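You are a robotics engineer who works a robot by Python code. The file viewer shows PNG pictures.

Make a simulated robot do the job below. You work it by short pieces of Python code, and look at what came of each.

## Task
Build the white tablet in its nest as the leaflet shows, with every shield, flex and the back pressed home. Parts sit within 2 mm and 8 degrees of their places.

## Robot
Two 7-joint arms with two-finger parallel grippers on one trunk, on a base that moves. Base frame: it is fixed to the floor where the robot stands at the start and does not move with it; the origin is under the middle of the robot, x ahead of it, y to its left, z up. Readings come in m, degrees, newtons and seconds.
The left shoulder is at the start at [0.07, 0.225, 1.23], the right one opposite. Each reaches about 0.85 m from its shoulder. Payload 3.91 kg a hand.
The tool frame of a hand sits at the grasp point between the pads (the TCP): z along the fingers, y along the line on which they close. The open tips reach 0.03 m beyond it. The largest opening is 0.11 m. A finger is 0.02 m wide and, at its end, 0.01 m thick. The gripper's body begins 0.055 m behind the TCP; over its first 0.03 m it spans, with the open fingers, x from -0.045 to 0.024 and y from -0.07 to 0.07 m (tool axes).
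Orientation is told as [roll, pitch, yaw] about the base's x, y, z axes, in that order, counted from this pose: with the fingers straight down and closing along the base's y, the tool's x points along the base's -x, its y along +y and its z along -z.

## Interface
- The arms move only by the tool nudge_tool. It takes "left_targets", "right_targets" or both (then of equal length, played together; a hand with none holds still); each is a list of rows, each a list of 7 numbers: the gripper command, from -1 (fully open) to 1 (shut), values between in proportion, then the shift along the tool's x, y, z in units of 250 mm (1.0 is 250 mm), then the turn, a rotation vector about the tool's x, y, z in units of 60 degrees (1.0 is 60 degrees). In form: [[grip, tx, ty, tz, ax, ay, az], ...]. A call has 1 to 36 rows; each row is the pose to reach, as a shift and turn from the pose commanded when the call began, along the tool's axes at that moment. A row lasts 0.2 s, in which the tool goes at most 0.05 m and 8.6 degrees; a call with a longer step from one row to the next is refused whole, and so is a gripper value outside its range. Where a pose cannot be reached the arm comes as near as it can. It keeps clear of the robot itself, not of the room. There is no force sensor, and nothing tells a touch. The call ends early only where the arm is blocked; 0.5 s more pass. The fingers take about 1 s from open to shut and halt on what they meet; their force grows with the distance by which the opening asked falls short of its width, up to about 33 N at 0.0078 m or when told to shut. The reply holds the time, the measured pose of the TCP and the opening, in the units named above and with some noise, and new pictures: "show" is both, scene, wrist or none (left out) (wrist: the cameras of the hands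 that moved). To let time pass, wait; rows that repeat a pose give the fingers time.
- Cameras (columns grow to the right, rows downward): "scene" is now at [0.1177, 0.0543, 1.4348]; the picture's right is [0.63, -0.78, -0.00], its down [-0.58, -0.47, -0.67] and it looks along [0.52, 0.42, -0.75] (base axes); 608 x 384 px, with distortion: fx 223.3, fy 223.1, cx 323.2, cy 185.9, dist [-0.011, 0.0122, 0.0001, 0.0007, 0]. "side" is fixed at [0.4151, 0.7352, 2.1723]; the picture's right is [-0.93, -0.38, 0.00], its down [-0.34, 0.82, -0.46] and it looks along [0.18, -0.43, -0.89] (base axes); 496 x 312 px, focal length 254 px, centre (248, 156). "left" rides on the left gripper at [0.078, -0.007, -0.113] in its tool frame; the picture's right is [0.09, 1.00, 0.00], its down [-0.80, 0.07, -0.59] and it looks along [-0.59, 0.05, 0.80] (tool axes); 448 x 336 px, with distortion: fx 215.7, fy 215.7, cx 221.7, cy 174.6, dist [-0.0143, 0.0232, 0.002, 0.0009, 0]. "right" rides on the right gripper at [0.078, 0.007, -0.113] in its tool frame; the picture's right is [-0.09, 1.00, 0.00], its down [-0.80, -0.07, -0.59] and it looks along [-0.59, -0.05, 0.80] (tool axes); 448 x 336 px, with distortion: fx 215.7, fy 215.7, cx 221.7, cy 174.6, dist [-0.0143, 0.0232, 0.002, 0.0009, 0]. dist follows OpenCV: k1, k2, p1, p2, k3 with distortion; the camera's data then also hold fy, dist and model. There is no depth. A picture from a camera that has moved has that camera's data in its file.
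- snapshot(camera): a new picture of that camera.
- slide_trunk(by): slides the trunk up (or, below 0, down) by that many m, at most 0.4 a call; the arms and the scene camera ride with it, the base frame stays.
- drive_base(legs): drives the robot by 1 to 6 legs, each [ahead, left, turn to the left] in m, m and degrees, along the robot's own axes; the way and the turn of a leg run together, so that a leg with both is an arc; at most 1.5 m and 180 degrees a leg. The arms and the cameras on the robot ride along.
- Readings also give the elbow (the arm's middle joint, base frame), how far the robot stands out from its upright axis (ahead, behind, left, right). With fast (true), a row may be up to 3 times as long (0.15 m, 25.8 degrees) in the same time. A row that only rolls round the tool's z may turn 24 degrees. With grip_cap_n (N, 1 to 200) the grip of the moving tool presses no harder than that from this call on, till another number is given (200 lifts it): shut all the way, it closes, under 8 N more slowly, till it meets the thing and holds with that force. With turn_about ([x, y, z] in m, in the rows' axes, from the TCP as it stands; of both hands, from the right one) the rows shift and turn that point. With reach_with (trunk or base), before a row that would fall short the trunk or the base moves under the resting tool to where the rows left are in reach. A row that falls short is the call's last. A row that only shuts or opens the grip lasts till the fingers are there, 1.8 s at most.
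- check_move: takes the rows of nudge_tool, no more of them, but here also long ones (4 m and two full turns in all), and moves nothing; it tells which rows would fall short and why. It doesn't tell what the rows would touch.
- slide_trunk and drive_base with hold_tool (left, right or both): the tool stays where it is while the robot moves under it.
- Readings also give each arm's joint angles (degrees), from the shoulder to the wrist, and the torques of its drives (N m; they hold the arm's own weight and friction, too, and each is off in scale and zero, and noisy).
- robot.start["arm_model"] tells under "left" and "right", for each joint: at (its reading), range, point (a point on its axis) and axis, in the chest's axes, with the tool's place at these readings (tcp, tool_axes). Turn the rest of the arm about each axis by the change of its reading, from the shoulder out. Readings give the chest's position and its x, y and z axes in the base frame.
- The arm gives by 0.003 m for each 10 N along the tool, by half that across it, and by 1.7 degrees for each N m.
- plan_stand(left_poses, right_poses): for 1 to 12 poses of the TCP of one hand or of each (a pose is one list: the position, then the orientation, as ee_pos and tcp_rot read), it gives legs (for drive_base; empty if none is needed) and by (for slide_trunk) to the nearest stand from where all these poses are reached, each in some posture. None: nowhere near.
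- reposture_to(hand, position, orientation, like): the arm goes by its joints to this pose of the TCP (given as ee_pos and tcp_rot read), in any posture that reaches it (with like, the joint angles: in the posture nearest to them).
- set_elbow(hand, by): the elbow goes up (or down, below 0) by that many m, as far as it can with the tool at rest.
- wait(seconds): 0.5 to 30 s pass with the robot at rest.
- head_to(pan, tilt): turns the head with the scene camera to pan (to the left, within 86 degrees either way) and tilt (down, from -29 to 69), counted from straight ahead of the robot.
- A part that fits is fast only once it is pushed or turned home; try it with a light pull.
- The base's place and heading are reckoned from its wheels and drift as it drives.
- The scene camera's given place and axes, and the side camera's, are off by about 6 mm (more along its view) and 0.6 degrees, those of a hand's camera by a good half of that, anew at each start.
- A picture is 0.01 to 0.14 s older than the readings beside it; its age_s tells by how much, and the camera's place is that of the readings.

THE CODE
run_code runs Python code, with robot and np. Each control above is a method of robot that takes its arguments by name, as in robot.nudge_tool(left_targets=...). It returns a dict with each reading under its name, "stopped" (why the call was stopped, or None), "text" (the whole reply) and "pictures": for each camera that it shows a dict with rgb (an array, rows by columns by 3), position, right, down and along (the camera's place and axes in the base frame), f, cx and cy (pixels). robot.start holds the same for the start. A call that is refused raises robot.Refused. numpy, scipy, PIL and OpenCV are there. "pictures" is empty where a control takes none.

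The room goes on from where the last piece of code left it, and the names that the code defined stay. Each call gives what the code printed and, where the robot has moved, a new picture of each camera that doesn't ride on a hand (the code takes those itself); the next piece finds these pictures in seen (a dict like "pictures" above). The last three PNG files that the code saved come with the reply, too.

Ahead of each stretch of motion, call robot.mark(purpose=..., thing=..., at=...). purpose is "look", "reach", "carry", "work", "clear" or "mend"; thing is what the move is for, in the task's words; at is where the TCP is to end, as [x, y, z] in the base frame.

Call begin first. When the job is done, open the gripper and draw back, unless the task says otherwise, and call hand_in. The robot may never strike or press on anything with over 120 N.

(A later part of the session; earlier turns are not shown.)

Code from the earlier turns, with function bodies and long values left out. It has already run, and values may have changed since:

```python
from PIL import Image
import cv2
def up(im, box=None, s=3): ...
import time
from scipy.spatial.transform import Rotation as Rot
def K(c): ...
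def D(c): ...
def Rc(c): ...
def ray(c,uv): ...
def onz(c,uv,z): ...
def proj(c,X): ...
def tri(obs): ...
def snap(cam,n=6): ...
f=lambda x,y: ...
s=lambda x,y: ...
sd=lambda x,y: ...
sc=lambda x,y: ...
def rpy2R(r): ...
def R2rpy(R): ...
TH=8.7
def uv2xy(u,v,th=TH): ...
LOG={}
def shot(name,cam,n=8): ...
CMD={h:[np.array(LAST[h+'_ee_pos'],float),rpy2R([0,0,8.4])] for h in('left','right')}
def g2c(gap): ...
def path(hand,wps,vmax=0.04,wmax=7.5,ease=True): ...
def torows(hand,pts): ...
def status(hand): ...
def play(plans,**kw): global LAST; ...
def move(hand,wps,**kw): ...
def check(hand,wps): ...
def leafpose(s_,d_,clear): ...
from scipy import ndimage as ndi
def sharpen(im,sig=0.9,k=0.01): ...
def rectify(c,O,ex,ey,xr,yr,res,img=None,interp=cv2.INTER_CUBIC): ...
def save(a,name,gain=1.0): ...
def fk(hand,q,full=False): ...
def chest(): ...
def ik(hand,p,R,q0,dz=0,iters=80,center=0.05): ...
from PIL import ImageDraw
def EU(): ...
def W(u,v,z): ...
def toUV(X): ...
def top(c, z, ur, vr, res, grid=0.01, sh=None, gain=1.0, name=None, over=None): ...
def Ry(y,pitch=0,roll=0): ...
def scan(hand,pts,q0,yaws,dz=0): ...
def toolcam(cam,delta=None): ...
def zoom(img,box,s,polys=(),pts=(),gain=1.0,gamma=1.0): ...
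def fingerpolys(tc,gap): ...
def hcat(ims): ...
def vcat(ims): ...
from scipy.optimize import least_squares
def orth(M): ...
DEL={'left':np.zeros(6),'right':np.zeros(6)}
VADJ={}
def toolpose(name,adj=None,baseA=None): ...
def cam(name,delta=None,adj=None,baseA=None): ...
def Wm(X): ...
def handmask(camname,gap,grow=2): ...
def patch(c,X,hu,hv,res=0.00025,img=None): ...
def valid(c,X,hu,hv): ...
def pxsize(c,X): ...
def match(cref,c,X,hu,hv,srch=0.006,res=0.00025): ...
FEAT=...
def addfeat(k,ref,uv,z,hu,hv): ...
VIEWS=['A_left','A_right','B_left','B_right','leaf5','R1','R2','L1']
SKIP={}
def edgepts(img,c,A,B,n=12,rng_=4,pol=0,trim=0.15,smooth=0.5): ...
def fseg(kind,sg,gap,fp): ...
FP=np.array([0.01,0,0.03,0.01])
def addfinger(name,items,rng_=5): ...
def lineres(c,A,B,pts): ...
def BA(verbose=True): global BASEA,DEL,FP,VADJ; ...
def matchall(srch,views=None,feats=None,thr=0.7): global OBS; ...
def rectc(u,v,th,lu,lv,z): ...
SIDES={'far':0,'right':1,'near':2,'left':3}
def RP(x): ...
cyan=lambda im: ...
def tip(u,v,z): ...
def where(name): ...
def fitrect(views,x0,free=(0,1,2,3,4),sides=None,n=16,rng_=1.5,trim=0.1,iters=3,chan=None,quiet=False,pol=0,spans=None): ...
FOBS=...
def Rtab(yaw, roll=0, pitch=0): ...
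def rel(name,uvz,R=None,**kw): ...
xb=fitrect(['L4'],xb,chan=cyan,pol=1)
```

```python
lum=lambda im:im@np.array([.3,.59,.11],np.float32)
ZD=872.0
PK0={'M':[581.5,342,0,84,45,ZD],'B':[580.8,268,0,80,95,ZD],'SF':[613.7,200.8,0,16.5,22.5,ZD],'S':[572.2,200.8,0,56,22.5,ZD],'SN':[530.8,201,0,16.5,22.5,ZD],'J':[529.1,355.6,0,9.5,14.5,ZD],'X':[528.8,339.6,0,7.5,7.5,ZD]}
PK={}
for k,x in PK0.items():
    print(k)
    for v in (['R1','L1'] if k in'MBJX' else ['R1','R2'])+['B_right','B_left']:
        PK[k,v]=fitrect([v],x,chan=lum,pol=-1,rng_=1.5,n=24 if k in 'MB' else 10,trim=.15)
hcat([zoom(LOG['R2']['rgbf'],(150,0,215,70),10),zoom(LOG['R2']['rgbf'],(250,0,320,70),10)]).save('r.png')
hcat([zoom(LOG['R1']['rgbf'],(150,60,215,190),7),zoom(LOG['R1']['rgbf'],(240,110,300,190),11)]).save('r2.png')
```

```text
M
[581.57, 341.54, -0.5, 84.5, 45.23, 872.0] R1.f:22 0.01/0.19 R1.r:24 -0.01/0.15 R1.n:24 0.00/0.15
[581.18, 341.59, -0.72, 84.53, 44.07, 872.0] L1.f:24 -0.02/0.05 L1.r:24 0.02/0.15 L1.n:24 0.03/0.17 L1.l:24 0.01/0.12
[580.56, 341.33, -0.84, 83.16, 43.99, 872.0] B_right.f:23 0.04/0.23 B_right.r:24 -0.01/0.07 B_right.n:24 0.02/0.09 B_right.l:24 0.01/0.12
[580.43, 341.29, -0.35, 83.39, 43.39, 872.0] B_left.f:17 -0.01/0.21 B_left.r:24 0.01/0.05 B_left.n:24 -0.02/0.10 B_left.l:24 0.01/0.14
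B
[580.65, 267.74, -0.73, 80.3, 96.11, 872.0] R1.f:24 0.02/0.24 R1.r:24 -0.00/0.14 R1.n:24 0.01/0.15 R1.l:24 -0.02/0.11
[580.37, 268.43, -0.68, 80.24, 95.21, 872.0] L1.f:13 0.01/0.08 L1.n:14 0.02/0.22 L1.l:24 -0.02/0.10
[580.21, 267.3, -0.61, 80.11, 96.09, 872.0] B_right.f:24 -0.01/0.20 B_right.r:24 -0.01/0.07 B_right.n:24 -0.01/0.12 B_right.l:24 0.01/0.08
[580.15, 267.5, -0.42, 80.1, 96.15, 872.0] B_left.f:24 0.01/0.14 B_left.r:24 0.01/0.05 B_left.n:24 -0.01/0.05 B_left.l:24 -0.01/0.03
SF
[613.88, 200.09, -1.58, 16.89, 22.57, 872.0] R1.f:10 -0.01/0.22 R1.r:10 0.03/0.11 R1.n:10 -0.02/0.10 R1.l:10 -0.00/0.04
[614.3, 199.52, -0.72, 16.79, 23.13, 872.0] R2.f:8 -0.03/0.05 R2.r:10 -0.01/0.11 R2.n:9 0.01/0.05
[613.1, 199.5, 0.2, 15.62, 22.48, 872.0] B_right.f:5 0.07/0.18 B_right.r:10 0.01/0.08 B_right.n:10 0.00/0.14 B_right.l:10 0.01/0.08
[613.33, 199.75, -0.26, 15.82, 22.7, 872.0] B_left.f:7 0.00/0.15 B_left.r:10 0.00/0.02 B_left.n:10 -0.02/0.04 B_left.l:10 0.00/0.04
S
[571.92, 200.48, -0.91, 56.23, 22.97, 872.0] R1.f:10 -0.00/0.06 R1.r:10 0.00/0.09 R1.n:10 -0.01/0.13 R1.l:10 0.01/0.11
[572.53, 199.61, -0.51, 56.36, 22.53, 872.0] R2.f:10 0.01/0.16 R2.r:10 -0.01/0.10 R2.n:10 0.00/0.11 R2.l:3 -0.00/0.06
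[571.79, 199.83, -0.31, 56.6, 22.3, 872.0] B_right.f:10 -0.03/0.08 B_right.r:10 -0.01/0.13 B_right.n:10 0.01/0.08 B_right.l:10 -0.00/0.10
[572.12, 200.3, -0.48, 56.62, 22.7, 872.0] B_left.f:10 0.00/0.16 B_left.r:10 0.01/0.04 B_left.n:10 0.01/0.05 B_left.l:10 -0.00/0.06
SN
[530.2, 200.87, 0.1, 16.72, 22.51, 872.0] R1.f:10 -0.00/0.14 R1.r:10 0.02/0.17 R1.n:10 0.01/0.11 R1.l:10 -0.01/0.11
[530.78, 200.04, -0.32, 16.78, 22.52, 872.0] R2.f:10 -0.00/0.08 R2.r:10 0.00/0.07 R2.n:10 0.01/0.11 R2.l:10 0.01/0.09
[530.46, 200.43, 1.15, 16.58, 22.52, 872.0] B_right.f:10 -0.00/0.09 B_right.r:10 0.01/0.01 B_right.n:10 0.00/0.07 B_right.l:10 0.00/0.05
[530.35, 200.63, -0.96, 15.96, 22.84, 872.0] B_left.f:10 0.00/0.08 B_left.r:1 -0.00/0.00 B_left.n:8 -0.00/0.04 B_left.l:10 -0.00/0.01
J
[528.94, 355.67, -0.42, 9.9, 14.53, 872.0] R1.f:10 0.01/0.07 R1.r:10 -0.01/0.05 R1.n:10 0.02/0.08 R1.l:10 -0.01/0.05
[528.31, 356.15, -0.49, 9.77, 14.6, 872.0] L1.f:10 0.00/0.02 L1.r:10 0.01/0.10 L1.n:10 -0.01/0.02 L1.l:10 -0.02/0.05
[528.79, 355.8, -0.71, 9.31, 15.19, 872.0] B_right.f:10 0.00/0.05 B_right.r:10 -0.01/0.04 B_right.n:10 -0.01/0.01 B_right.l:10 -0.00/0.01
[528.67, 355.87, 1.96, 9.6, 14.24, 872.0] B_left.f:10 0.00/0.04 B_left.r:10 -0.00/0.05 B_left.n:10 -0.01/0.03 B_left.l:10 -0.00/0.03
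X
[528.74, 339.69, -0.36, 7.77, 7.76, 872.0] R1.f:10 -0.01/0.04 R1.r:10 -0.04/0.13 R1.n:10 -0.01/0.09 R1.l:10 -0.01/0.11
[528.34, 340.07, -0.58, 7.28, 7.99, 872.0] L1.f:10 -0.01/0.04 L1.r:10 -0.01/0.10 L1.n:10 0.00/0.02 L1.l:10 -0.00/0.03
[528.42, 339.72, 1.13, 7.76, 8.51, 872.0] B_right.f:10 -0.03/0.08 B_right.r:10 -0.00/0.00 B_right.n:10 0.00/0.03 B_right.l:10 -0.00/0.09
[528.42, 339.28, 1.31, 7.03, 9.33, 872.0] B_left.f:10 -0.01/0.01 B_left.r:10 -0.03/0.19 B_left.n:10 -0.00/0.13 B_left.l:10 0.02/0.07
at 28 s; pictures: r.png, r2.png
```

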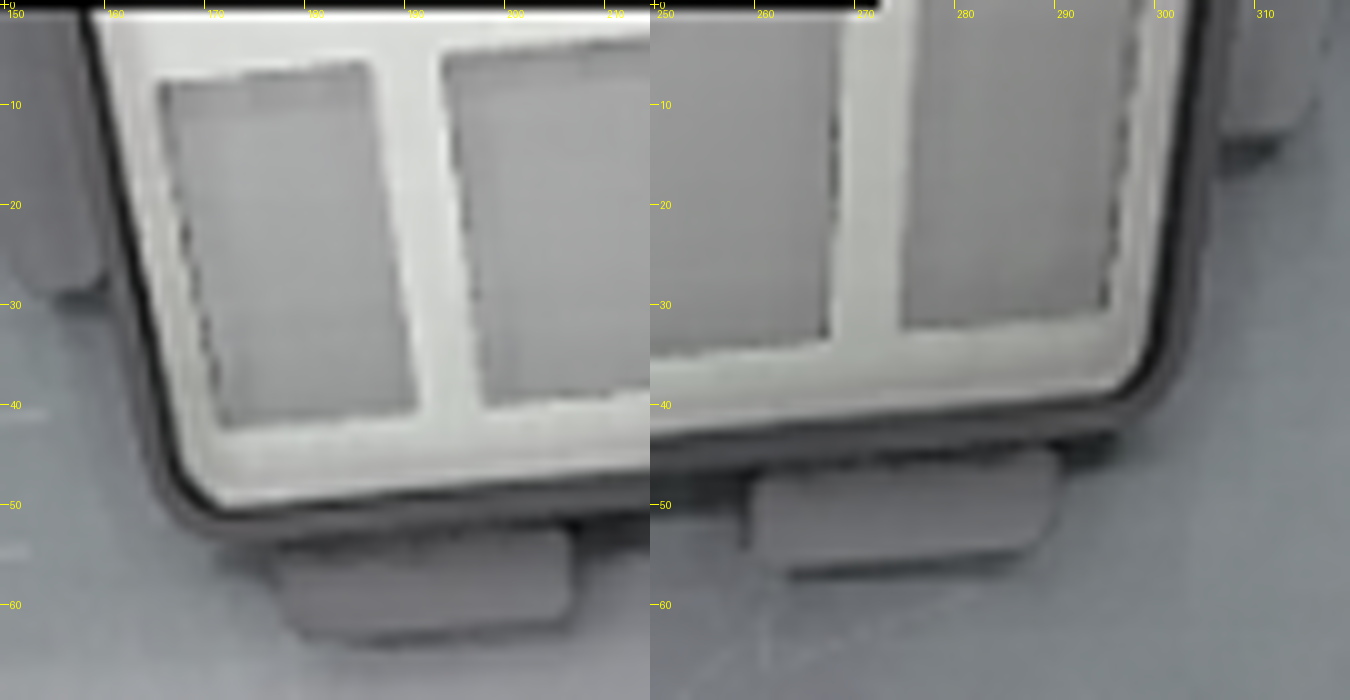

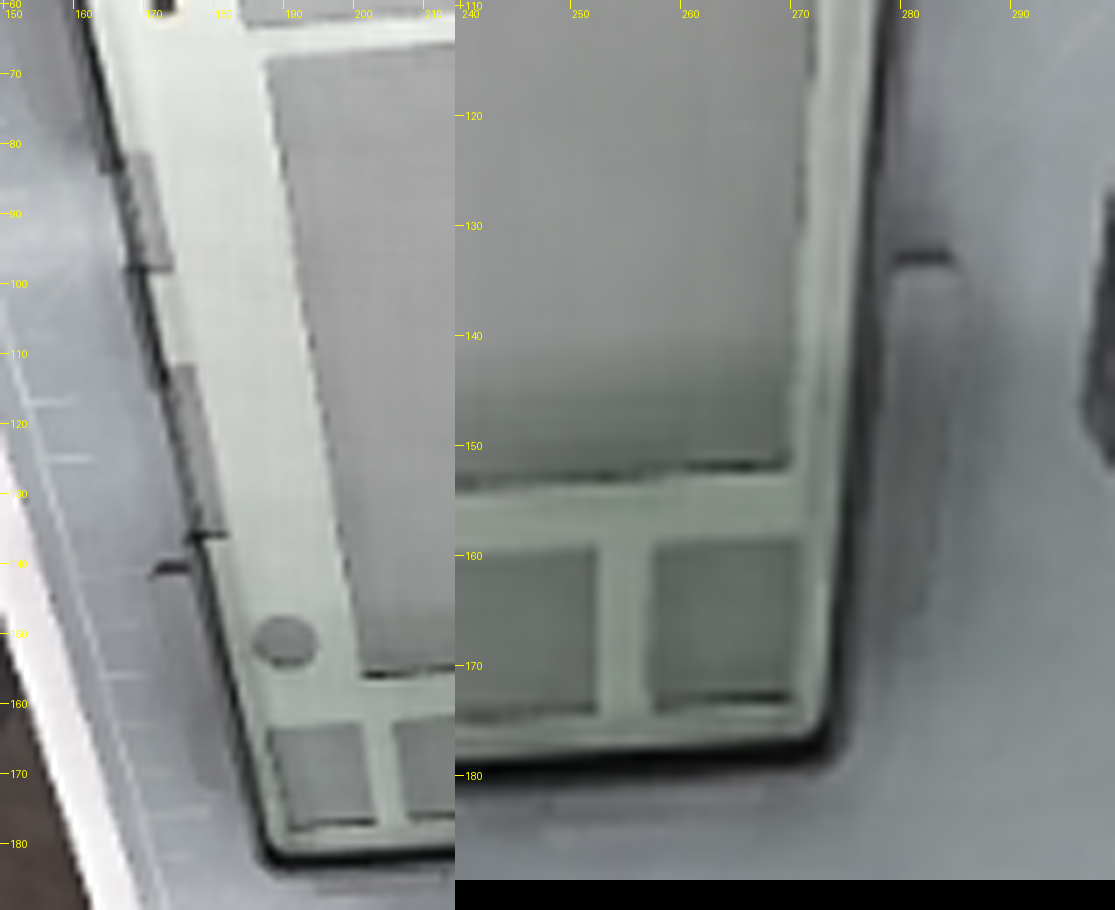

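```python
FTH=-0.6;F00=np.array([572.0,276.0])
def fr(a,b,z=None):
    """frame coords (mm; a along u, b along v) -> table uv mm"""
    c_,s_=np.cos(np.radians(FTH)),np.sin(np.radians(FTH));o=[F00[0]+c_*a-s_*b,F00[1]+s_*a+c_*b]
    return np.array(o if z is None else o+[z])
def unfr(u,v):
    c_,s_=np.cos(np.radians(FTH)),np.sin(np.radians(FTH));du,dv=u-F00[0],v-F00[1];return np.array([c_*du+s_*dv,-s_*du+c_*dv])
def profile(name,axis,rng_,span,z,step=0.1):
    c=cam(name);g=lum(c['rgbf']);xs=np.arange(*rng_,step);ts=np.linspace(*span,60)
    pts=np.array([[fr(x,t,z) if axis=='a' else fr(t,x,z) for t in ts] for x in xs])/1e3
    q=proj(c,Wm(pts.reshape(-1,3)));val=ndi.map_coordinates(g,[q[:,1],q[:,0]],order=3).reshape(len(xs),-1).mean(1)
    cp=toUV(c['position'])*1e3;ab=unfr(cp[0],cp[1]);i=0 if axis=='a' else 1
    return xs,val,(np.mean(rng_)-ab[i])/(cp[2]-z)
def plot(curves,name=None,w=700,h=330,title=''):
    im=Image.new('RGB',(w,h),'white');d=ImageDraw.Draw(im);x0=min(c[0].min() for c in curves);x1=max(c[0].max() for c in curves);y0=min(c[1].min() for c in curves);y1=max(c[1].max() for c in curves)
    X=lambda x:20+(x-x0)/(x1-x0)*(w-40);Y=lambda y:h-20-(y-y0)/(y1-y0)*(h-40)
    for x in np.arange(np.ceil(x0),x1+.01): d.line([X(x),10,X(x),h-20],fill=(220,220,220));d.text((X(x)-8,h-15),'%d'%x,fill='black')
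    for i,(xs,ys,lab) in enumerate(curves):
        col=['red','blue','green','orange','purple','black'][i%6];d.line([(X(a),Y(b)) for a,b in zip(xs,ys)],fill=col,width=2);d.text((25,10+12*i),lab,fill=col)
    d.text((w//2,0),title,fill='black');return im
def prof(views,axis,rng_,span,z=ZD):
    cs=[]
    for v in views:
        xs,val,t=profile(v,axis,rng_,span,z);cs.append((xs,val/val.max(),'%s tan %.2f'%(v,t)))
    return plot(cs,title='%s %s'%(axis,span))
vcat([hcat([prof(['R1','R2','B_left'],'b',(-102,-82),(-14,14)),prof(['R1','R2','L1'],'a',(46,62),(-85,-73))if False else prof(['R1','B_right'],'b',(-62,-48),(-20,35))]),
hcat([prof(['L1','L2','B_right'],'b',(82,104),(-12,12)),prof(['R1','L1','B_left'],'a',(45,62),(48,75))]),
hcat([prof(['R1','L1','B_left'],'a',(-62,-46),(38,58)),prof(['R1','L1','B_left'],'b',(35,49),(-20,35))])]).save('r.png')
```

```text
at 28 s; pictures: r.png
```

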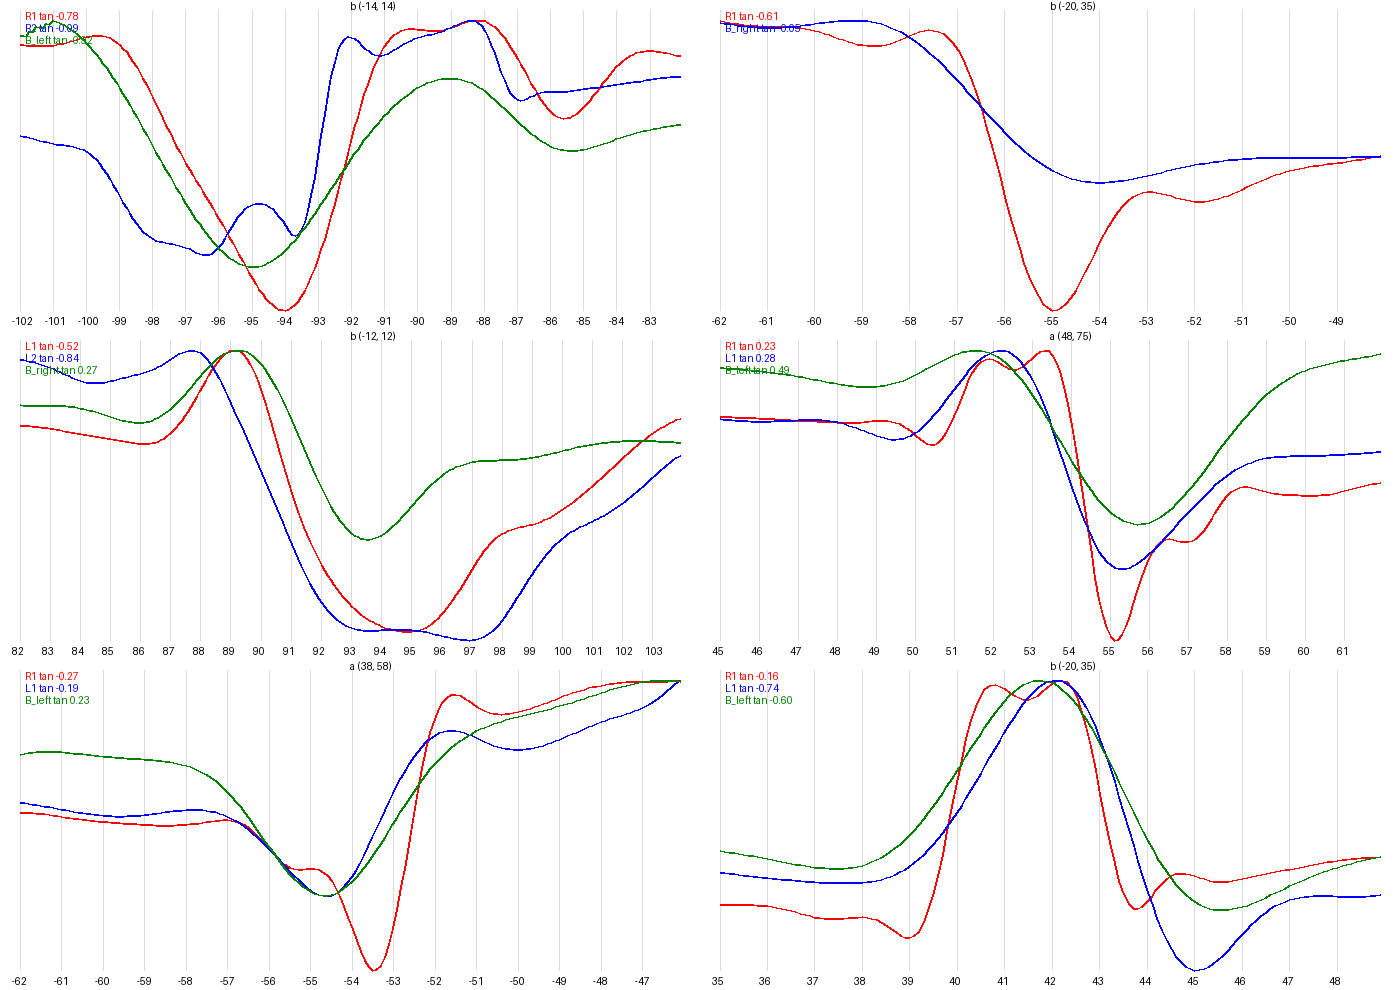

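```python
VIEWS.append('L4');SKIP['L4']=list(FEAT)
VADJ['L4']=np.zeros(6)
c3=cam('L3')
tgt=[581.3,341.7,881.0]
w2=rel('L3',tgt,Rtab(-90-0.6+0.2,-0.3,-0.7),g=1.0,v=0.03);w2['p'][2]+=0
pc=CMD['left'][0]
wps=[dict(p=pc+[0,0,0.008],n=1),dict(p=pc+[0,0,0.016]+(w2['p']-pc)*[.12,.12,0],n=1),dict(p=w2['p']+[0,0,0.007]-(w2['p']-pc)*[.1,.1,0],R=w2['R'],v=0.03),w2]
robot.mark(purpose='carry',thing='main board',at=list(tip(581.3,341.7,874)))
move('left',wps)
shot('L5','left',16);where('L5')
up(LOG['L5']['rgb'],(110,30,350,210),5).save('l.png')
```

```text
left t 29.6 ee [0.5245 0.4249 0.9113] [0.8, -0.4, -81.9] gap 0.0834 err mm [ 1.5 -0.4  0.7] deg [ 0.1  -0.05 -0.25] q [104.9, 37.0, -119.3, 113.3, -66.2, 2.3, 73.8] elbow [0.3824, 0.6513, 1.286] chest z 1.2322 stopped None
L5 tip uvz [582.88 341.19 880.84] rpy [  0.77  -0.46 -90.54] gap 0.0834 cmd tip [581.7  341.07 880.65]
at 30 s; pictures: scene, side, l.png
```

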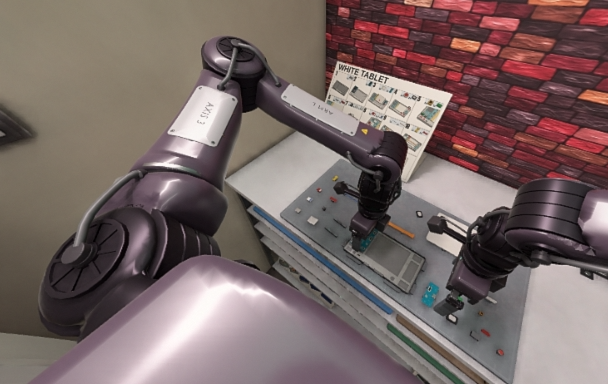

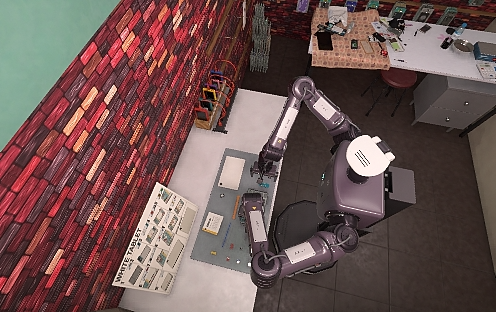

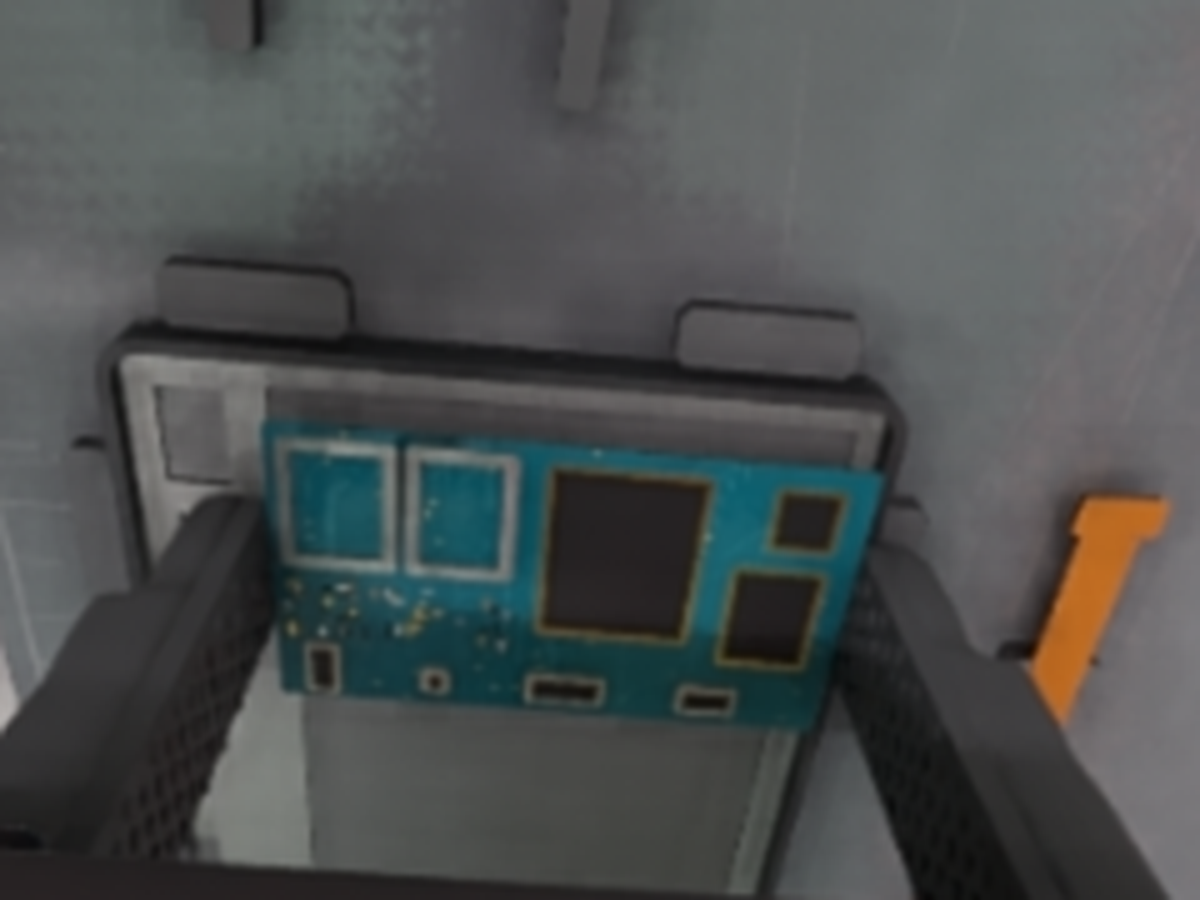

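```python
# frame model in frame coords: a,b,la,lb
G={}
for k,(u,v,lu,lv) in {'M':(581.5,341.2,84.5,44.4),'B':(580.6,267.8,80.3,96),'SF':(613.9,199.9,16.8,22.6),'S':(572.1,200.2,56.3,22.6),'SN':(530.4,200.6,16.7,22.5),'J':(528.9,355.7,9.8,14.5),'X':(528.7,339.7,7.7,7.8)}.items(): G[k]=np.r_[unfr(u,v),lu,lv]
G['RIM']=np.array([0.9,-0.5,106.8,184.3])
ZR=2.2
def grect(k,g=None,z=None):
    g=G[k] if g is None else g
    return np.array([*fr(g[0],g[1]),FTH,g[2],g[3],ZD if z is None else z])
def boxmask(c,boxes,grow=2):
    m=np.zeros((336,448),np.uint8)
    for pts in boxes: cv2.fillConvexPoly(m,cv2.convexHull(np.round(np.clip(proj(c,pts),-900,1400)*16).astype(np.int32)),1,shift=4)
    return cv2.dilate(m,cv2.getStructuringElement(cv2.MORPH_ELLIPSE,(2*grow+1,2*grow+1)))
def box(x,h):
    a=RP(x)[:4];return Wm(np.r_[a,a-[0,0,h/1e3]])
def heldbox(c,lx,ly,z0=-4,z1=1,dx=0):
    return c['T']+np.array([[x+dx,y,30+z] for x in(-lx/2,lx/2) for y in(-ly/2,ly/2) for z in(z0,z1)])/1e3@c['R'].T
def sidepts(c,x,sn,img,pol,mask,rng_=1.5,step=1.5,trimmm=1.5,skip=()):
    Cx=Wm(RP(x));i=SIDES[sn];L=np.linalg.norm(Cx[i+1]-Cx[i])*1e3
    q=proj(c,[Cx[i],Cx[i+1],Cx[:4].mean(0)]);d=q[1]-q[0];sg=np.sign(np.array([-d[1],d[0]])@(q[2]-q[0]))
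    n=int(np.clip(np.linalg.norm(d)/step,3,50));tr=min(.3,trimmm/L)
    ts=np.linspace(tr,1-tr,n);q0=proj(c,Cx[i]+ts[:,None]*(Cx[i+1]-Cx[i]))
    ij=np.round(q0).astype(int);ok=(ij[:,0]>3)&(ij[:,0]<444)&(ij[:,1]>4)&(ij[:,1]<330);ok[ok]&=mask[ij[ok,1],ij[ok,0]]==0
    for a,b in skip: ok&=~((ts*L>a)&(ts*L<b))
    if not ok.any(): return np.zeros((0,2))
    pts,st=edgepts(img,c,Cx[i],Cx[i+1],n,rng_,trim=tr,pol=pol*sg)
    return pts[ok&(st>1.5)]
def inside(c,x,sn):
    Cx=Wm(RP(x));i=SIDES[sn];m=(Cx[i]+Cx[i+1])/2;nrm=Cx[:4].mean(0)-m;nrm/=np.linalg.norm(nrm);d=c['position']-m
    return (d@nrm)/d[2]
OCC={}
EOBS={}
def collect(name,keys,rng_=1.5):
    c=cam(name);mask=handmask(c['cam'],c['gap'],2)|boxmask(c,OCC[name](c) if name in OCC else []);g=lum(c['rgbf']);out=[]
    for k in keys:
        for sn in SIDES:
            t=inside(c,grect(k),sn)
            if k=='RIM':
                x=grect(k,z=ZD+(ZR if t<0 else 0));pts=sidepts(c,x,sn,g,1,mask,rng_,trimmm=7,skip=[(56,130)] if sn=='near' else [])
            else: pts=sidepts(c,grect(k),sn,g,-1,mask,rng_)
            if len(pts)>=2: out.append((k,sn,pts,t))
    EOBS[name]=out
EB={'left':np.zeros(3),'right':np.zeros(3)}  # per camera: pocket growth (mm), wall-side depth (mm), rim growth
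def eres(c,obs,G_,EB_,ZR_):
    r=[];b=EB_[c['cam']]
    for k,sn,pts,t in obs:
        g=G_[k].copy()
        if k=='RIM': g[2:]+=2*b[2];z=ZD+(ZR_ if t<0 else 0)
        else: g[2:]+=2*b[0];z=ZD-(b[1] if t>0 else 0)
        Cx=Wm(RP(grect(k,g,z)));i=SIDES[sn];r.append(lineres(c,Cx[i],Cx[i+1],pts))
    return r
def ew(r): return np.concatenate([e/np.sqrt(0.15**2+len(e)*0.08**2) for e in r]) if r else np.zeros(0)
VS=np.array([.0006]*3+[.0022]*3)
def frameBA(views):
    global FTH,ZD,ZR,EB,DEL
    ks=list(G)
    x0=np.r_[FTH,ZD,ZR,EB['left'],EB['right'],DEL['left']*1e3,DEL['right']*1e3,np.concatenate([G[k] for k in ks]),np.concatenate([VADJ.get(v,np.zeros(6))*1e3 for v in views])]
    o=21+4*len(ks)
    def un(x): return {'left':x[3:6],'right':x[6:9]},{'left':x[9:15]/1e3,'right':x[15:21]/1e3},{k:x[21+4*i:25+4*i] for i,k in enumerate(ks)},{v:x[o+6*i:o+6*i+6]/1e3 for i,v in enumerate(views)}
    def res(x,split=False):
        global FTH,ZD
        FTH,ZD=x[0],x[1];eb,d,g,va=un(x);r=[];info={}
        for v in views:
            e=eres(cam(v,d[LOG[v]['cam']],va[v]),EOBS[v],g,eb,x[2]);r+=[ew(e),va[v]/VS];info[v]=' '.join('%s.%s %.2f'%(ob[0],ob[1][0],np.median(q)) for ob,q in zip(EOBS[v],e))
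        tcs={h:toolcam(h,d[h]) for h in d}
        for h,kind,sg,gap,pts,nm in FOBS: r.append(lineres(tcs[h],*fseg(kind,sg,gap,FP),pts)/0.5)
        for h in d: r+=[d[h]/([.004]*3+[.006]*3),eb[h]/[.15,.5,.15]]
        r.append((x[21:o]-x0[21:o])*0.2)
        return info if split else np.concatenate(r)
    s_=least_squares(res,x0,loss='soft_l1',f_scale=1.0,diff_step=None,x_scale=1.0,max_nfev=15)
    info=res(s_.x,True);EB,DEL,g,va=un(s_.x);ZR=s_.x[2];G.update(g);VADJ.update(va)
    print('FTH %.2f ZD %.2f ZR %.2f'%(FTH,ZD,ZR),{h:(EB[h].round(2).tolist(),(DEL[h][:3]*1e3).round(2).tolist(),np.degrees(DEL[h][3:]).round(2).tolist()) for h in EB})
    print({k:G[k].round(2).tolist() for k in G})
    for v in views: print(v,(VADJ[v][:3]*1e3).round(2),np.degrees(VADJ[v][3:]).round(2),info[v])
OCC['L5']=lambda c:[heldbox(c,46,85)]
FV=['B_left','B_right','R1','R2','L1','L2','L5']
t=time.time()
for it in range(2):
    for v in FV: collect(v,list(G) if v!='L2' else ['J','RIM'],2.0 if it==0 and v=='L5' else 1.3)
    frameBA(FV)
print(time.time()-t)
```

```text
FTH -0.48 ZD 871.92 ZR 1.10 {'left': ([-0.03, 0.07, -0.06], [-0.75, 0.33, 4.21], [-0.04, -0.47, 0.17]), 'right': ([0.03, -0.18, 0.06], [-2.5, -1.1, 1.17], [-0.23, -0.25, 0.05])}
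{'M': [9.17, 65.43, 84.34, 44.48], 'B': [9.08, -8.35, 80.29, 96.25], 'SF': [43.02, -75.98, 16.67, 22.55], 'S': [1.13, -75.9, 56.38, 22.67], 'SN': [-40.64, -75.9, 16.64, 22.52], 'J': [-43.5, 79.38, 9.76, 14.65], 'X': [-43.52, 63.31, 7.54, 7.91], 'RIM': [1.14, -0.58, 106.7, 183.74]}
B_left [ 0.23 -0.11  1.05] [-0.06 -0.06  0.01] M.f 0.24 M.r 0.09 M.n -0.06 M.l 0.29 B.f 0.04 B.r -0.07 B.n -0.07 B.l 0.08 SF.f 0.20 SF.r -0.07 SF.n 0.02 SF.l 0.04 S.f -0.12 S.r 0.01 S.n 0.03 S.l -0.04 SN.f 0.03 SN.n 0.20 SN.l -0.10 J.f 0.01 J.r 0.07 J.n 0.09 J.l 0.04 X.f 0.06 X.r -0.57 X.n 0.15 X.l -0.10 RIM.f 0.04 RIM.r 0.01 RIM.n -0.00 RIM.l -0.25
B_right [-0.49 -0.41 -0.47] [-0.06 -0.02 -0.02] M.f 0.51 M.r 0.14 M.n -0.01 M.l 0.06 B.f -0.00 B.r -0.05 B.n -0.02 B.l 0.16 SF.f 0.11 SF.r -0.00 SF.n 0.03 SF.l 0.10 S.f -0.06 S.r -0.04 S.n -0.10 S.l 0.18 SN.f -0.04 SN.r 0.04 SN.n 0.22 SN.l -0.04 J.f 0.01 J.r -0.01 J.n 0.23 J.l -0.17 X.f -0.07 X.r -0.06 X.n -0.03 X.l -0.16 RIM.f 0.03 RIM.r 0.04 RIM.n -0.04 RIM.l -0.13
R1 [-0.04  0.48  0.04] [-0.04 -0.01  0.1 ] M.f -0.05 M.r -0.07 M.n 0.01 B.f -0.01 B.r 0.05 B.n 0.03 B.l -0.07 SF.f -0.05 SF.r 0.03 SF.n 0.03 SF.l -0.04 S.f 0.09 S.r 0.02 S.n -0.03 S.l -0.10 SN.f 0.10 SN.r -0.00 SN.n -0.08 SN.l -0.04 J.f 0.03 J.r -0.07 J.n -0.03 X.f -0.03 X.r 0.07 X.n -0.10 X.l 0.14 RIM.f -0.02 RIM.r -0.06 RIM.n 0.08
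R2 [-0.12  0.21  0.49] [ 0.04 -0.   -0.01] SF.f -0.00 SF.r 0.01 SF.n -0.03 S.f 0.04 S.r 0.00 S.n -0.00 SN.f -0.05 SN.r -0.01 SN.n -0.04 SN.l 0.02 RIM.f -0.01 RIM.r 0.01 RIM.n -0.03
L1 [-0.1  -0.76 -1.01] [-0.08  0.06  0.01] M.f -0.10 M.r 0.01 M.n 0.04 M.l 0.20 B.f -0.01 B.n 0.15 B.l -0.02 J.f 0.08 J.r 0.06 J.n -0.12 J.l -0.04 X.f 0.03 X.r -0.02 X.n 0.15 X.l -0.09 RIM.f 0.06 RIM.n -0.11 RIM.l -0.12
L2 [ 0.93  0.28 -0.2 ] [ 0.02 -0.06  0.01] J.f -0.09 J.n -0.23 J.l -0.04 RIM.f 0.01 RIM.n 0.08 RIM.l 0.02
L5 [-0.14  0.1   0.13] [ 0.05 -0.03 -0.01] M.l -0.21 B.f 0.03 B.n -0.10 J.f 0.00 J.n 0.13 J.l 0.05 RIM.f -0.04 RIM.n -0.04 RIM.l 0.17
FTH -0.48 ZD 871.95 ZR 1.10 {'left': ([-0.03, 0.08, -0.06], [-0.72, 0.31, 4.23], [-0.05, -0.48, 0.17]), 'right': ([0.03, -0.17, 0.06], [-2.47, -1.11, 1.18], [-0.24, -0.26, 0.05])}
{'M': [9.18, 65.43, 84.3, 44.49], 'B': [9.1, -8.35, 80.29, 96.25], 'SF': [43.04, -75.97, 16.66, 22.57], 'S': [1.16, -75.9, 56.38, 22.68], 'SN': [-40.61, -75.9, 16.65, 22.52], 'J': [-43.47, 79.37, 9.76, 14.68], 'X': [-43.5, 63.3, 7.55, 7.93], 'RIM': [1.17, -0.58, 106.68, 183.74]}
B_left [ 0.21 -0.13  1.28] [-0.04 -0.06  0.  ] M.f 0.28 M.r 0.09 M.n -0.05 M.l 0.28 B.f 0.02 B.r -0.07 B.n -0.08 B.l 0.09 SF.f 0.19 SF.r -0.08 SF.n 0.02 SF.l 0.03 S.f -0.13 S.r 0.01 S.n 0.04 S.l -0.04 SN.f 0.02 SN.n 0.19 SN.l -0.11 J.f -0.00 J.r 0.09 J.n 0.10 J.l 0.03 X.f 0.05 X.r -0.55 X.n 0.14 X.l -0.09 RIM.f 0.03 RIM.r 0.01 RIM.n -0.02 RIM.l -0.25
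B_right [-0.48 -0.41 -0.49] [-0.07 -0.02 -0.02] M.f 0.49 M.r 0.14 M.n -0.01 M.l 0.04 B.f 0.00 B.r -0.05 B.n -0.02 B.l 0.16 SF.f 0.11 SF.r 0.01 SF.n 0.02 SF.l 0.06 S.f -0.05 S.r -0.03 S.n -0.10 S.l 0.18 SN.f -0.04 SN.r 0.03 SN.n 0.23 SN.l -0.04 J.f 0.01 J.r -0.01 J.n 0.23 J.l -0.16 X.f -0.06 X.r -0.06 X.n -0.03 X.l -0.16 RIM.f 0.02 RIM.r 0.04 RIM.n -0.04 RIM.l -0.13
R1 [-0.03  0.49  0.03] [-0.05 -0.01  0.1 ] M.f -0.05 M.r -0.07 M.n 0.02 B.f -0.00 B.r 0.05 B.n 0.03 B.l -0.07 SF.f -0.06 SF.r 0.06 SF.n 0.01 SF.l -0.04 S.f 0.09 S.r 0.02 S.n -0.05 S.l -0.10 SN.f 0.09 SN.r 0.00 SN.n -0.09 SN.l -0.04 J.f 0.03 J.r -0.06 J.n 0.00 X.f -0.03 X.r 0.05 X.n -0.10 X.l 0.13 RIM.f -0.01 RIM.r -0.06 RIM.n 0.07
R2 [-0.1   0.22  0.51] [ 0.04 -0.   -0.01] SF.f 0.00 SF.r 0.00 SF.n -0.04 S.f 0.04 S.r 0.00 S.n 0.01 SN.f -0.04 SN.r 0.01 SN.n -0.02 SN.l 0.03 RIM.f -0.01 RIM.r 0.01 RIM.n -0.03
L1 [-0.09 -0.76 -1.07] [-0.09  0.06  0.01] M.f -0.09 M.r 0.01 M.n 0.04 M.l 0.21 B.f -0.04 B.n 0.15 B.l -0.03 J.f 0.08 J.r 0.05 J.n -0.12 J.l -0.05 X.f 0.02 X.r -0.03 X.n 0.14 X.l -0.09 RIM.f 0.07 RIM.n -0.10 RIM.l -0.12
L2 [ 0.95  0.28 -0.2 ] [ 0.02 -0.06  0.01] J.f -0.08 J.n -0.23 J.l -0.03 RIM.f 0.01 RIM.n 0.09 RIM.l 0.02
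L5 [-0.12  0.1   0.14] [ 0.05 -0.03 -0.01] M.l -0.21 B.f 0.03 B.n -0.11 J.f 0.01 J.n 0.16 J.l 0.06 RIM.f -0.04 RIM.n -0.04 RIM.l 0.17
93.36888670921326
at 30 s; pictures: none, as the robot has not moved
```

```python
_cam0=cam
def cam(name,delta=None,adj=None,baseA=None):
    if name.startswith('T:'):
        # canonical view: fingertip centre at table (0,0,0), tool level, yaw snapped to a multiple of 90
        c=_cam0(name[2:]);yaw=R2rpy(Rot.from_euler('z',-TH,degrees=True).as_matrix()@c['R'])[2];Rn=Rtab(round(yaw/90)*90);Q=Rn@c['R'].T;tp=c['T']+c['R']@[0,0,.03]
        q=dict(c);q.update(position=Q@(c['position']-tp),right=Q@c['right'],down=Q@c['down'],along=Q@c['along'],T=Q@(c['T']-tp),R=Rn,Q=Q,tp=tp);return q
    return _cam0(name,delta,adj,baseA)
def t2w(name,X):
    c=cam('T:'+name);return toUV(Wm(np.array(X,float)/1e3)@c['Q']+c['tp'])*1e3
def w2t(name,X):
    c=cam('T:'+name);return toUV((Wm(np.array(X,float)/1e3)-c['tp'])@c['Q'].T)*1e3
def inframe(name,x):
    Cw=t2w(name,RP(x)[:4]*1e3);ctr=Cw.mean(0);d=(Cw[0]+Cw[1]-Cw[2]-Cw[3]);ab=unfr(ctr[0],ctr[1])
    return np.r_[ab,np.degrees(np.arctan2(d[1],d[0]))-FTH,ctr[2]-ZD],Cw[:,2]-ZD
def register(name,keys,rng_=2.0,iters=2,quiet=False):
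    for it in range(iters):
        collect(name,keys,rng_ if it==0 else 1.2);a0=VADJ.get(name,np.zeros(6))
        def res(x): return np.r_[ew(eres(cam(name,None,x/1e3),EOBS[name],G,EB,ZR)),x/1e3/VS]
        s_=least_squares(res,a0*1e3,loss='soft_l1');VADJ[name]=s_.x/1e3
    if not quiet: print(name,'adj',(VADJ[name][:3]*1e3).round(2),np.degrees(VADJ[name][3:]).round(2),' '.join('%s.%s %.2f'%(ob[0],ob[1][0],np.median(q)) for ob,q in zip(EOBS[name],eres(cam(name),EOBS[name],G,EB,ZR))))
# chips on the board, measured on the stand
CH0={'chipB':[571.2,427.5,-4.8,22,25],'chipM':[593.8,417.6,-4.8,12.5,15.5],'chipS':[596.8,433.3,-4.8,8,8]}
redc=lambda im:im[...,0]
for v in['L2','L3']:
    fitrect([v],[563,422.3,-4.8,84,44.4,874.4],chan=cyan,pol=1,rng_=1)
    for k in CH0: fitrect([v],CH0[k]+[874.4],chan=lum,pol=-1,rng_=1.2)
for v in['T:L4','T:L5']:
    xh=fitrect([v],[0,-0.5,0,84,44.4,2.3],chan=cyan,pol=1,rng_=1,free=(0,1,2,4))
    for k,x in {'chipB':[7.8,5.5,0,22,25],'chipM':[31.1,-2.5,0,12.5,15.5],'chipS':[32.8,13.4,0,8,8]}.items(): fitrect([v],x+[2.3],chan=lum,pol=-1,rng_=1.5)
where('L5')
print(inframe('L5',xh),G['M'])
```

```text
[563.79, 422.29, -4.83, 83.76, 44.36, 874.4] L2.f:16 -0.03/0.15 L2.r:15 -0.07/0.52 L2.n:16 0.01/0.22 L2.l:16 -0.00/0.20
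[572.49, 427.67, -4.5, 20.42, 24.47, 874.4] L2.f:16 0.01/0.08 L2.r:16 0.02/0.05 L2.n:16 -0.01/0.13 L2.l:16 0.00/0.12
[594.63, 417.8, -5.09, 11.33, 14.14, 874.4] L2.f:16 0.03/0.03 L2.r:16 -0.01/0.05 L2.n:16 0.01/0.05 L2.l:16 -0.00/0.04
[597.87, 433.45, -3.57, 7.6, 7.54, 874.4] L2.f:16 -0.02/0.07 L2.r:16 -0.00/0.10 L2.n:16 -0.01/0.03 L2.l:16 -0.01/0.02
[562.99, 422.26, -4.98, 84.04, 44.55, 874.4] L3.f:6 -0.05/0.11 L3.r:15 -0.02/0.52 L3.n:16 -0.01/0.18 L3.l:16 -0.01/0.17
[571.7, 427.67, -4.82, 20.62, 24.51, 874.4] L3.f:16 0.01/0.10 L3.r:16 -0.01/0.11 L3.n:16 -0.01/0.19 L3.l:16 0.01/0.10
[593.94, 417.87, -4.93, 11.4, 14.41, 874.4] L3.f:16 0.01/0.12 L3.r:16 -0.01/0.12 L3.n:16 0.01/0.07 L3.l:16 -0.00/0.17
[597.2, 433.57, -4.44, 7.77, 7.66, 874.4] L3.f:16 0.01/0.05 L3.r:16 0.01/0.02 L3.n:16 -0.00/0.03 L3.l:16 -0.02/0.04
[-0.01, -0.71, -0.69, 84.0, 44.53, 2.3] T:L4.f:4 0.18/0.30 T:L4.r:15 -0.06/0.53 T:L4.n:4 0.38/0.54 T:L4.l:16 0.00/0.11
[8.15, 5.33, -0.3, 20.59, 24.49, 2.3] T:L4.f:16 0.02/0.15 T:L4.r:16 0.00/0.11 T:L4.n:16 -0.01/0.17 T:L4.l:16 0.00/0.16
[31.04, -2.79, 0.07, 11.34, 14.41, 2.3] T:L4.f:16 0.01/0.06 T:L4.r:16 0.02/0.18 T:L4.n:16 0.00/0.06 T:L4.l:16 0.00/0.08
[33.1, 13.11, 0.07, 7.71, 7.68, 2.3] T:L4.f:16 0.01/0.03 T:L4.r:16 -0.00/0.06 T:L4.n:16 0.00/0.03 T:L4.l:16 0.00/0.09
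[0.09, -0.67, -0.6, 84.0, 44.41, 2.3] T:L5.f:4 0.12/0.25 T:L5.r:15 -0.03/0.58 T:L5.n:4 0.43/0.62 T:L5.l:16 -0.00/0.10
[8.14, 5.31, -0.45, 20.78, 24.59, 2.3] T:L5.f:16 0.01/0.09 T:L5.r:16 0.01/0.11 T:L5.n:16 0.01/0.18 T:L5.l:16 -0.00/0.12
[31.03, -2.77, -0.2, 11.55, 14.52, 2.3] T:L5.f:16 0.01/0.08 T:L5.r:16 -0.01/0.14 T:L5.n:16 -0.03/0.06 T:L5.l:16 0.01/0.07
[33.09, 13.13, 0.1, 7.8, 7.81, 2.3] T:L5.f:16 0.01/0.03 T:L5.r:16 0.00/0.07 T:L5.n:16 0.01/0.02 T:L5.l:16 0.00/0.07
L5 tip uvz [582.8  341.32 880.97] rpy [  0.81  -0.41 -90.54] gap 0.0834 cmd tip [581.7  341.07 880.65]
(array([10.31459556, 64.75917385, -0.65751018, 11.32469603]), array([11.76539737, 12.0771754 , 10.88399469, 10.57221666])) [ 9.1768711  65.43497717 84.30382401 44.48849762]
at 30 s; pictures: none, as the robot has not moved
```

```python
for v in['T:L4','T:L5']:
    fitrect([v],xh,chan=cyan,pol=1,rng_=1,free=(1,2),sides=['left'],n=60,trim=.03)
    fitrect([v],xh,chan=cyan,pol=1,rng_=1,free=(1,2),sides=['right'],n=60,trim=.03)
    fitrect([v],xh,chan=redc,pol=-1,rng_=1,free=(1,2),sides=['left'],n=60,trim=.03)
    fitrect([v],xh,chan=redc,pol=-1,rng_=1,free=(1,2),sides=['right'],n=60,trim=.03)
top(cam('T:L5'),0.0023,(-0.055,0.055),(-0.035,0.035),0.0001,0.01,name='l.png',over=[RP([0,-0.6,0,84,44,2.3])],gain=1.5);
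```

```text
[0.09, -0.64, -0.68, 84.0, 44.41, 2.3] T:L4.l:60 -0.00/0.10
[0.09, -0.43, -0.31, 84.0, 44.41, 2.3] T:L4.r:57 -0.00/0.31
[0.09, 0.26, -0.9, 84.0, 44.41, 2.3] T:L4.l:60 0.06/0.54
[0.09, -0.84, 0.33, 84.0, 44.41, 2.3] T:L4.r:60 0.02/0.59
[0.09, -0.66, -0.61, 84.0, 44.41, 2.3] T:L5.l:60 0.00/0.09
[0.09, -0.26, -0.41, 84.0, 44.41, 2.3] T:L5.r:58 -0.03/0.40
[0.09, -0.27, -0.13, 84.0, 44.41, 2.3] T:L5.l:60 0.03/0.29
[0.09, -0.24, -0.36, 84.0, 44.41, 2.3] T:L5.r:60 0.02/0.31
at 30 s; pictures: l.png
```

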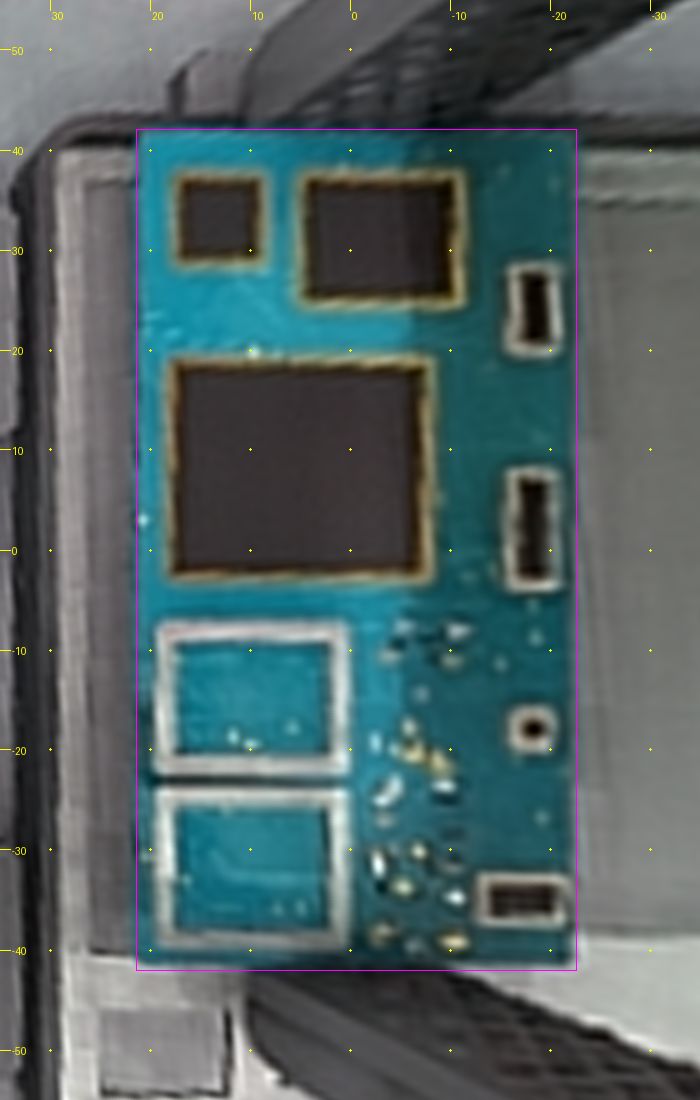

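```python
def step(hand,du=0,dv=0,dz=0,dyaw=0,droll=0,dpitch=0,**kw):
    """waypoint: shift of the fingertip centre in mm (table axes), turns in degrees about it"""
    pc,Rm=CMD[hand];Z=Rot.from_euler('z',TH,degrees=True).as_matrix()
    Rn=Z@Rot.from_euler('xyz',[droll,dpitch,dyaw],degrees=True).as_matrix()@Z.T@Rm
    return dict(p=pc+Rm@[0,0,.03]+Wm(np.array([du,dv,dz])/1e3)-Rn@[0,0,.03],R=Rn,**kw)
XH=np.array([0,-0.7,-0.35,84,44,2.3])
print(inframe('L5',XH))
move('left',[step('left',-1.05,0.65,-7.0,0.4,n=3,hold=1)])
def look(name,hand,keys,occ,n=12):
    shot(name,hand,n);OCC[name]=occ;register(name,keys);return where(name)
look('L6','left',['M','B','J','RIM'],lambda c:[heldbox(c,46,85)])
print(inframe('L6',XH),G['M'])
up(LOG['L6']['rgb'],(110,50,350,200),5).save('l.png')
```

```text
(array([10.22022154, 64.72972821, -0.40457868, 11.3235746 ]), array([11.763031  , 12.07468422, 10.88411821, 10.57246499]))
left t 30.5 ee [0.5234 0.4247 0.906 ] [1.4, -0.3, -81.3] gap 0.0834 err mm [ 1.5 -1.1  2.4] deg [ 0.29 -0.62 -0.04] q [104.3, 37.0, -119.5, 113.4, -65.8, 1.1, 74.4] elbow [0.3793, 0.6526, 1.2861] chest z 1.2331 stopped None
L6 adj [-0.83  0.47  0.24] [-0.02  0.03  0.18] B.f 0.03 B.n 0.06 J.f -0.07 J.n 0.04 J.l -0.14 RIM.f -0.02 RIM.n -0.14 RIM.l 0.10
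L6 tip uvz [581.98 341.27 876.7 ] rpy [  1.25  -0.43 -89.83] gap 0.0834 cmd tip [580.65 341.72 873.65]
(array([ 9.3881463 , 64.66825769,  0.30930869,  7.05226096]), array([7.80582194, 8.13157278, 6.29869998, 5.97294914])) [ 9.1768711  65.43497717 84.30382401 44.48849762]
at 31 s; pictures: scene, side, l.png
```

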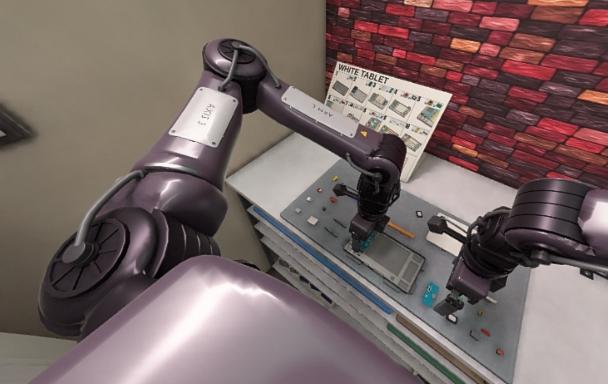

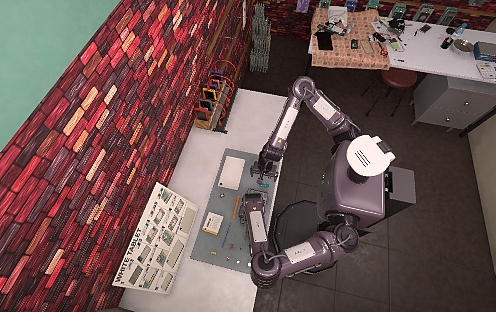

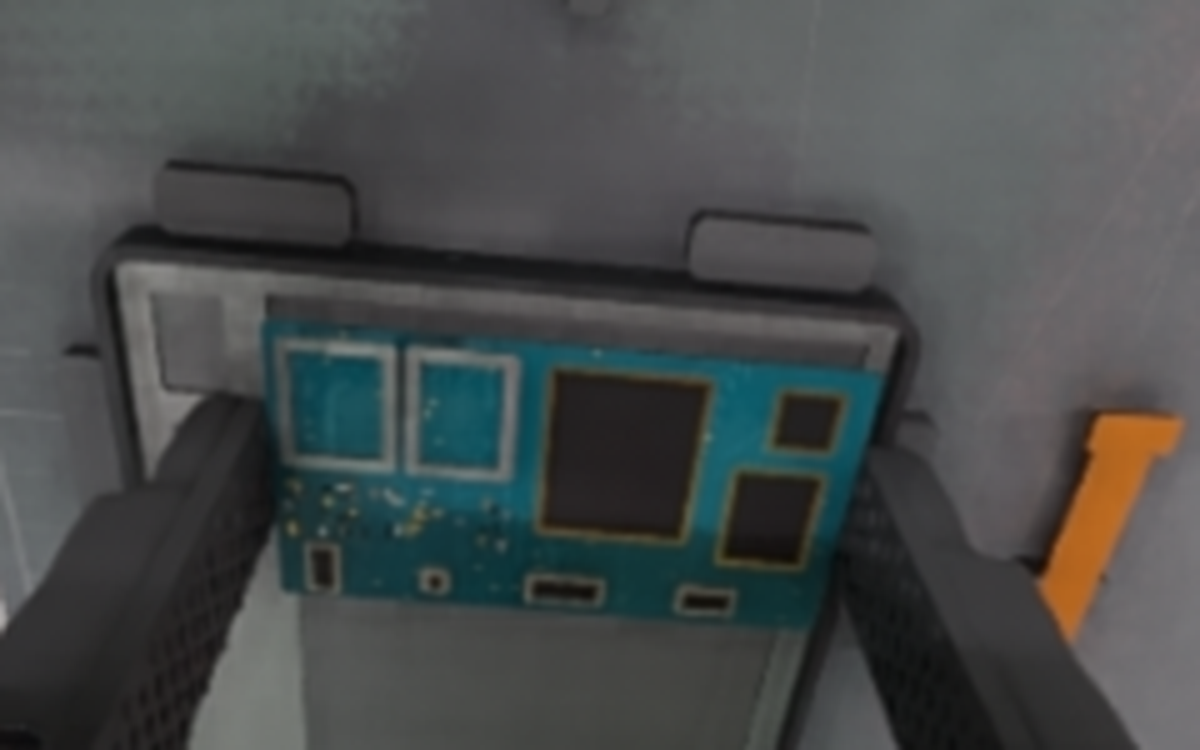

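```python
for k in['L1','L2','L3','L4','L5','L6']: print(k,LOG[k]['last']['left_joint torques'],LOG[k]['last']['left_joint angles'],LOG[k]['last']['chest position'],LOG[k]['last']['left_ee_pos'],LOG[k]['last']['left_tcp_rot'])
for v in['L1','L2','L5','L6']:
    for z in (869,872,875):
        fitrect([v],[606.5,378.0,-0.5,24.5,7.5,z],chan=lum,pol=1,rng_=2,sides=['left','right'],free=(1,4))
hcat([top(cam(v),0.872,(0.60,0.645),(0.30,0.39),0.00013,0.01,gain=1.5) for v in['L1','R1']]).save('l.png')
```

```text
L1 [12.67, -3.14, 8.17, -1.51, -0.11, 0.0, -0.09] [118.9, 51.1, -119.1, 120.9, -75.8, 12.0, 67.1] [0.1304, 0.2217, 1.2306] [0.502, 0.4902, 0.9907] [0.1, 0.1, -81.3]
L2 [13.03, -1.55, 7.62, -0.9, -0.01, -0.05, -0.14] [110.4, 51.8, -124.9, 119.2, -67.6, 1.7, 59.2] [0.1307, 0.2207, 1.2318] [0.4954, 0.5006, 0.9179] [0.4, -0.1, -86.4]
L3 [13.08, -1.51, 7.59, -0.54, 0.02, -0.07, -0.12] [108.2, 51.3, -125.6, 118.0, -66.4, 0.3, 59.0] [0.1307, 0.2206, 1.2318] [0.4921, 0.5038, 0.9021] [-0.3, 0.3, -85.8]
L4 [12.64, -1.67, 7.75, -0.25, -0.03, -0.08, -0.11] [108.2, 51.4, -125.5, 117.9, -66.4, 0.6, 58.9] [0.1308, 0.2206, 1.2318] [0.4919, 0.5035, 0.9024] [-0.6, 0.0, -85.8]
L5 [14.58, -0.23, 8.06, -0.59, 0.13, -0.14, -0.17] [104.9, 37.0, -119.3, 113.3, -66.2, 2.3, 73.8] [0.1309, 0.2204, 1.2322] [0.5245, 0.4249, 0.9113] [0.8, -0.4, -81.9]
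L6 [12.05, -1.49, 5.84, 0.17, 0.15, 0.3, -0.1] [104.3, 37.0, -119.5, 113.4, -65.8, 1.1, 74.4] [0.13, 0.2205, 1.2331] [0.5234, 0.4247, 0.906] [1.4, -0.3, -81.3]
[606.5, 373.08, -0.5, 24.5, 7.37, 869.0] L1.l:14 -0.02/0.04 L1.r:16 -0.00/0.03
[606.5, 374.56, -0.5, 24.5, 7.29, 872.0] L1.l:16 -0.02/0.07 L1.r:16 0.00/0.03
[606.5, 376.04, -0.5, 24.5, 7.2, 875.0] L1.l:16 -0.02/0.07 L1.r:16 0.00/0.04
[606.5, 373.15, -0.5, 24.5, 8.48, 869.0] L2.l:16 -0.02/0.02 L2.r:16 -0.01/0.02
[606.5, 375.54, -0.5, 24.5, 8.32, 872.0] L2.l:16 -0.02/0.02 L2.r:16 -0.00/0.02
[606.5, 377.93, -0.5, 24.5, 8.16, 875.0] L2.l:16 -0.02/0.02 L2.r:16 -0.00/0.02
[606.5, 376.87, -0.5, 24.5, 8.06, 869.0] L5.r:14 -0.07/0.41
[606.5, 377.59, -0.5, 24.5, 7.7, 872.0] L5.r:14 -0.02/0.30
[606.5, 378.34, -0.5, 24.5, 7.33, 875.0] L5.r:13 -0.01/0.34
[606.5, 376.64, -0.5, 24.5, 8.18, 869.0] L6.r:15 -0.01/0.24
[606.5, 377.37, -0.5, 24.5, 7.82, 872.0] L6.r:16 0.00/0.28
[606.5, 375.55, -0.5, 24.5, 7.7, 875.0] L6.l:16 0.01/0.09 L6.r:16 -0.00/0.09
at 31 s; pictures: l.png
```

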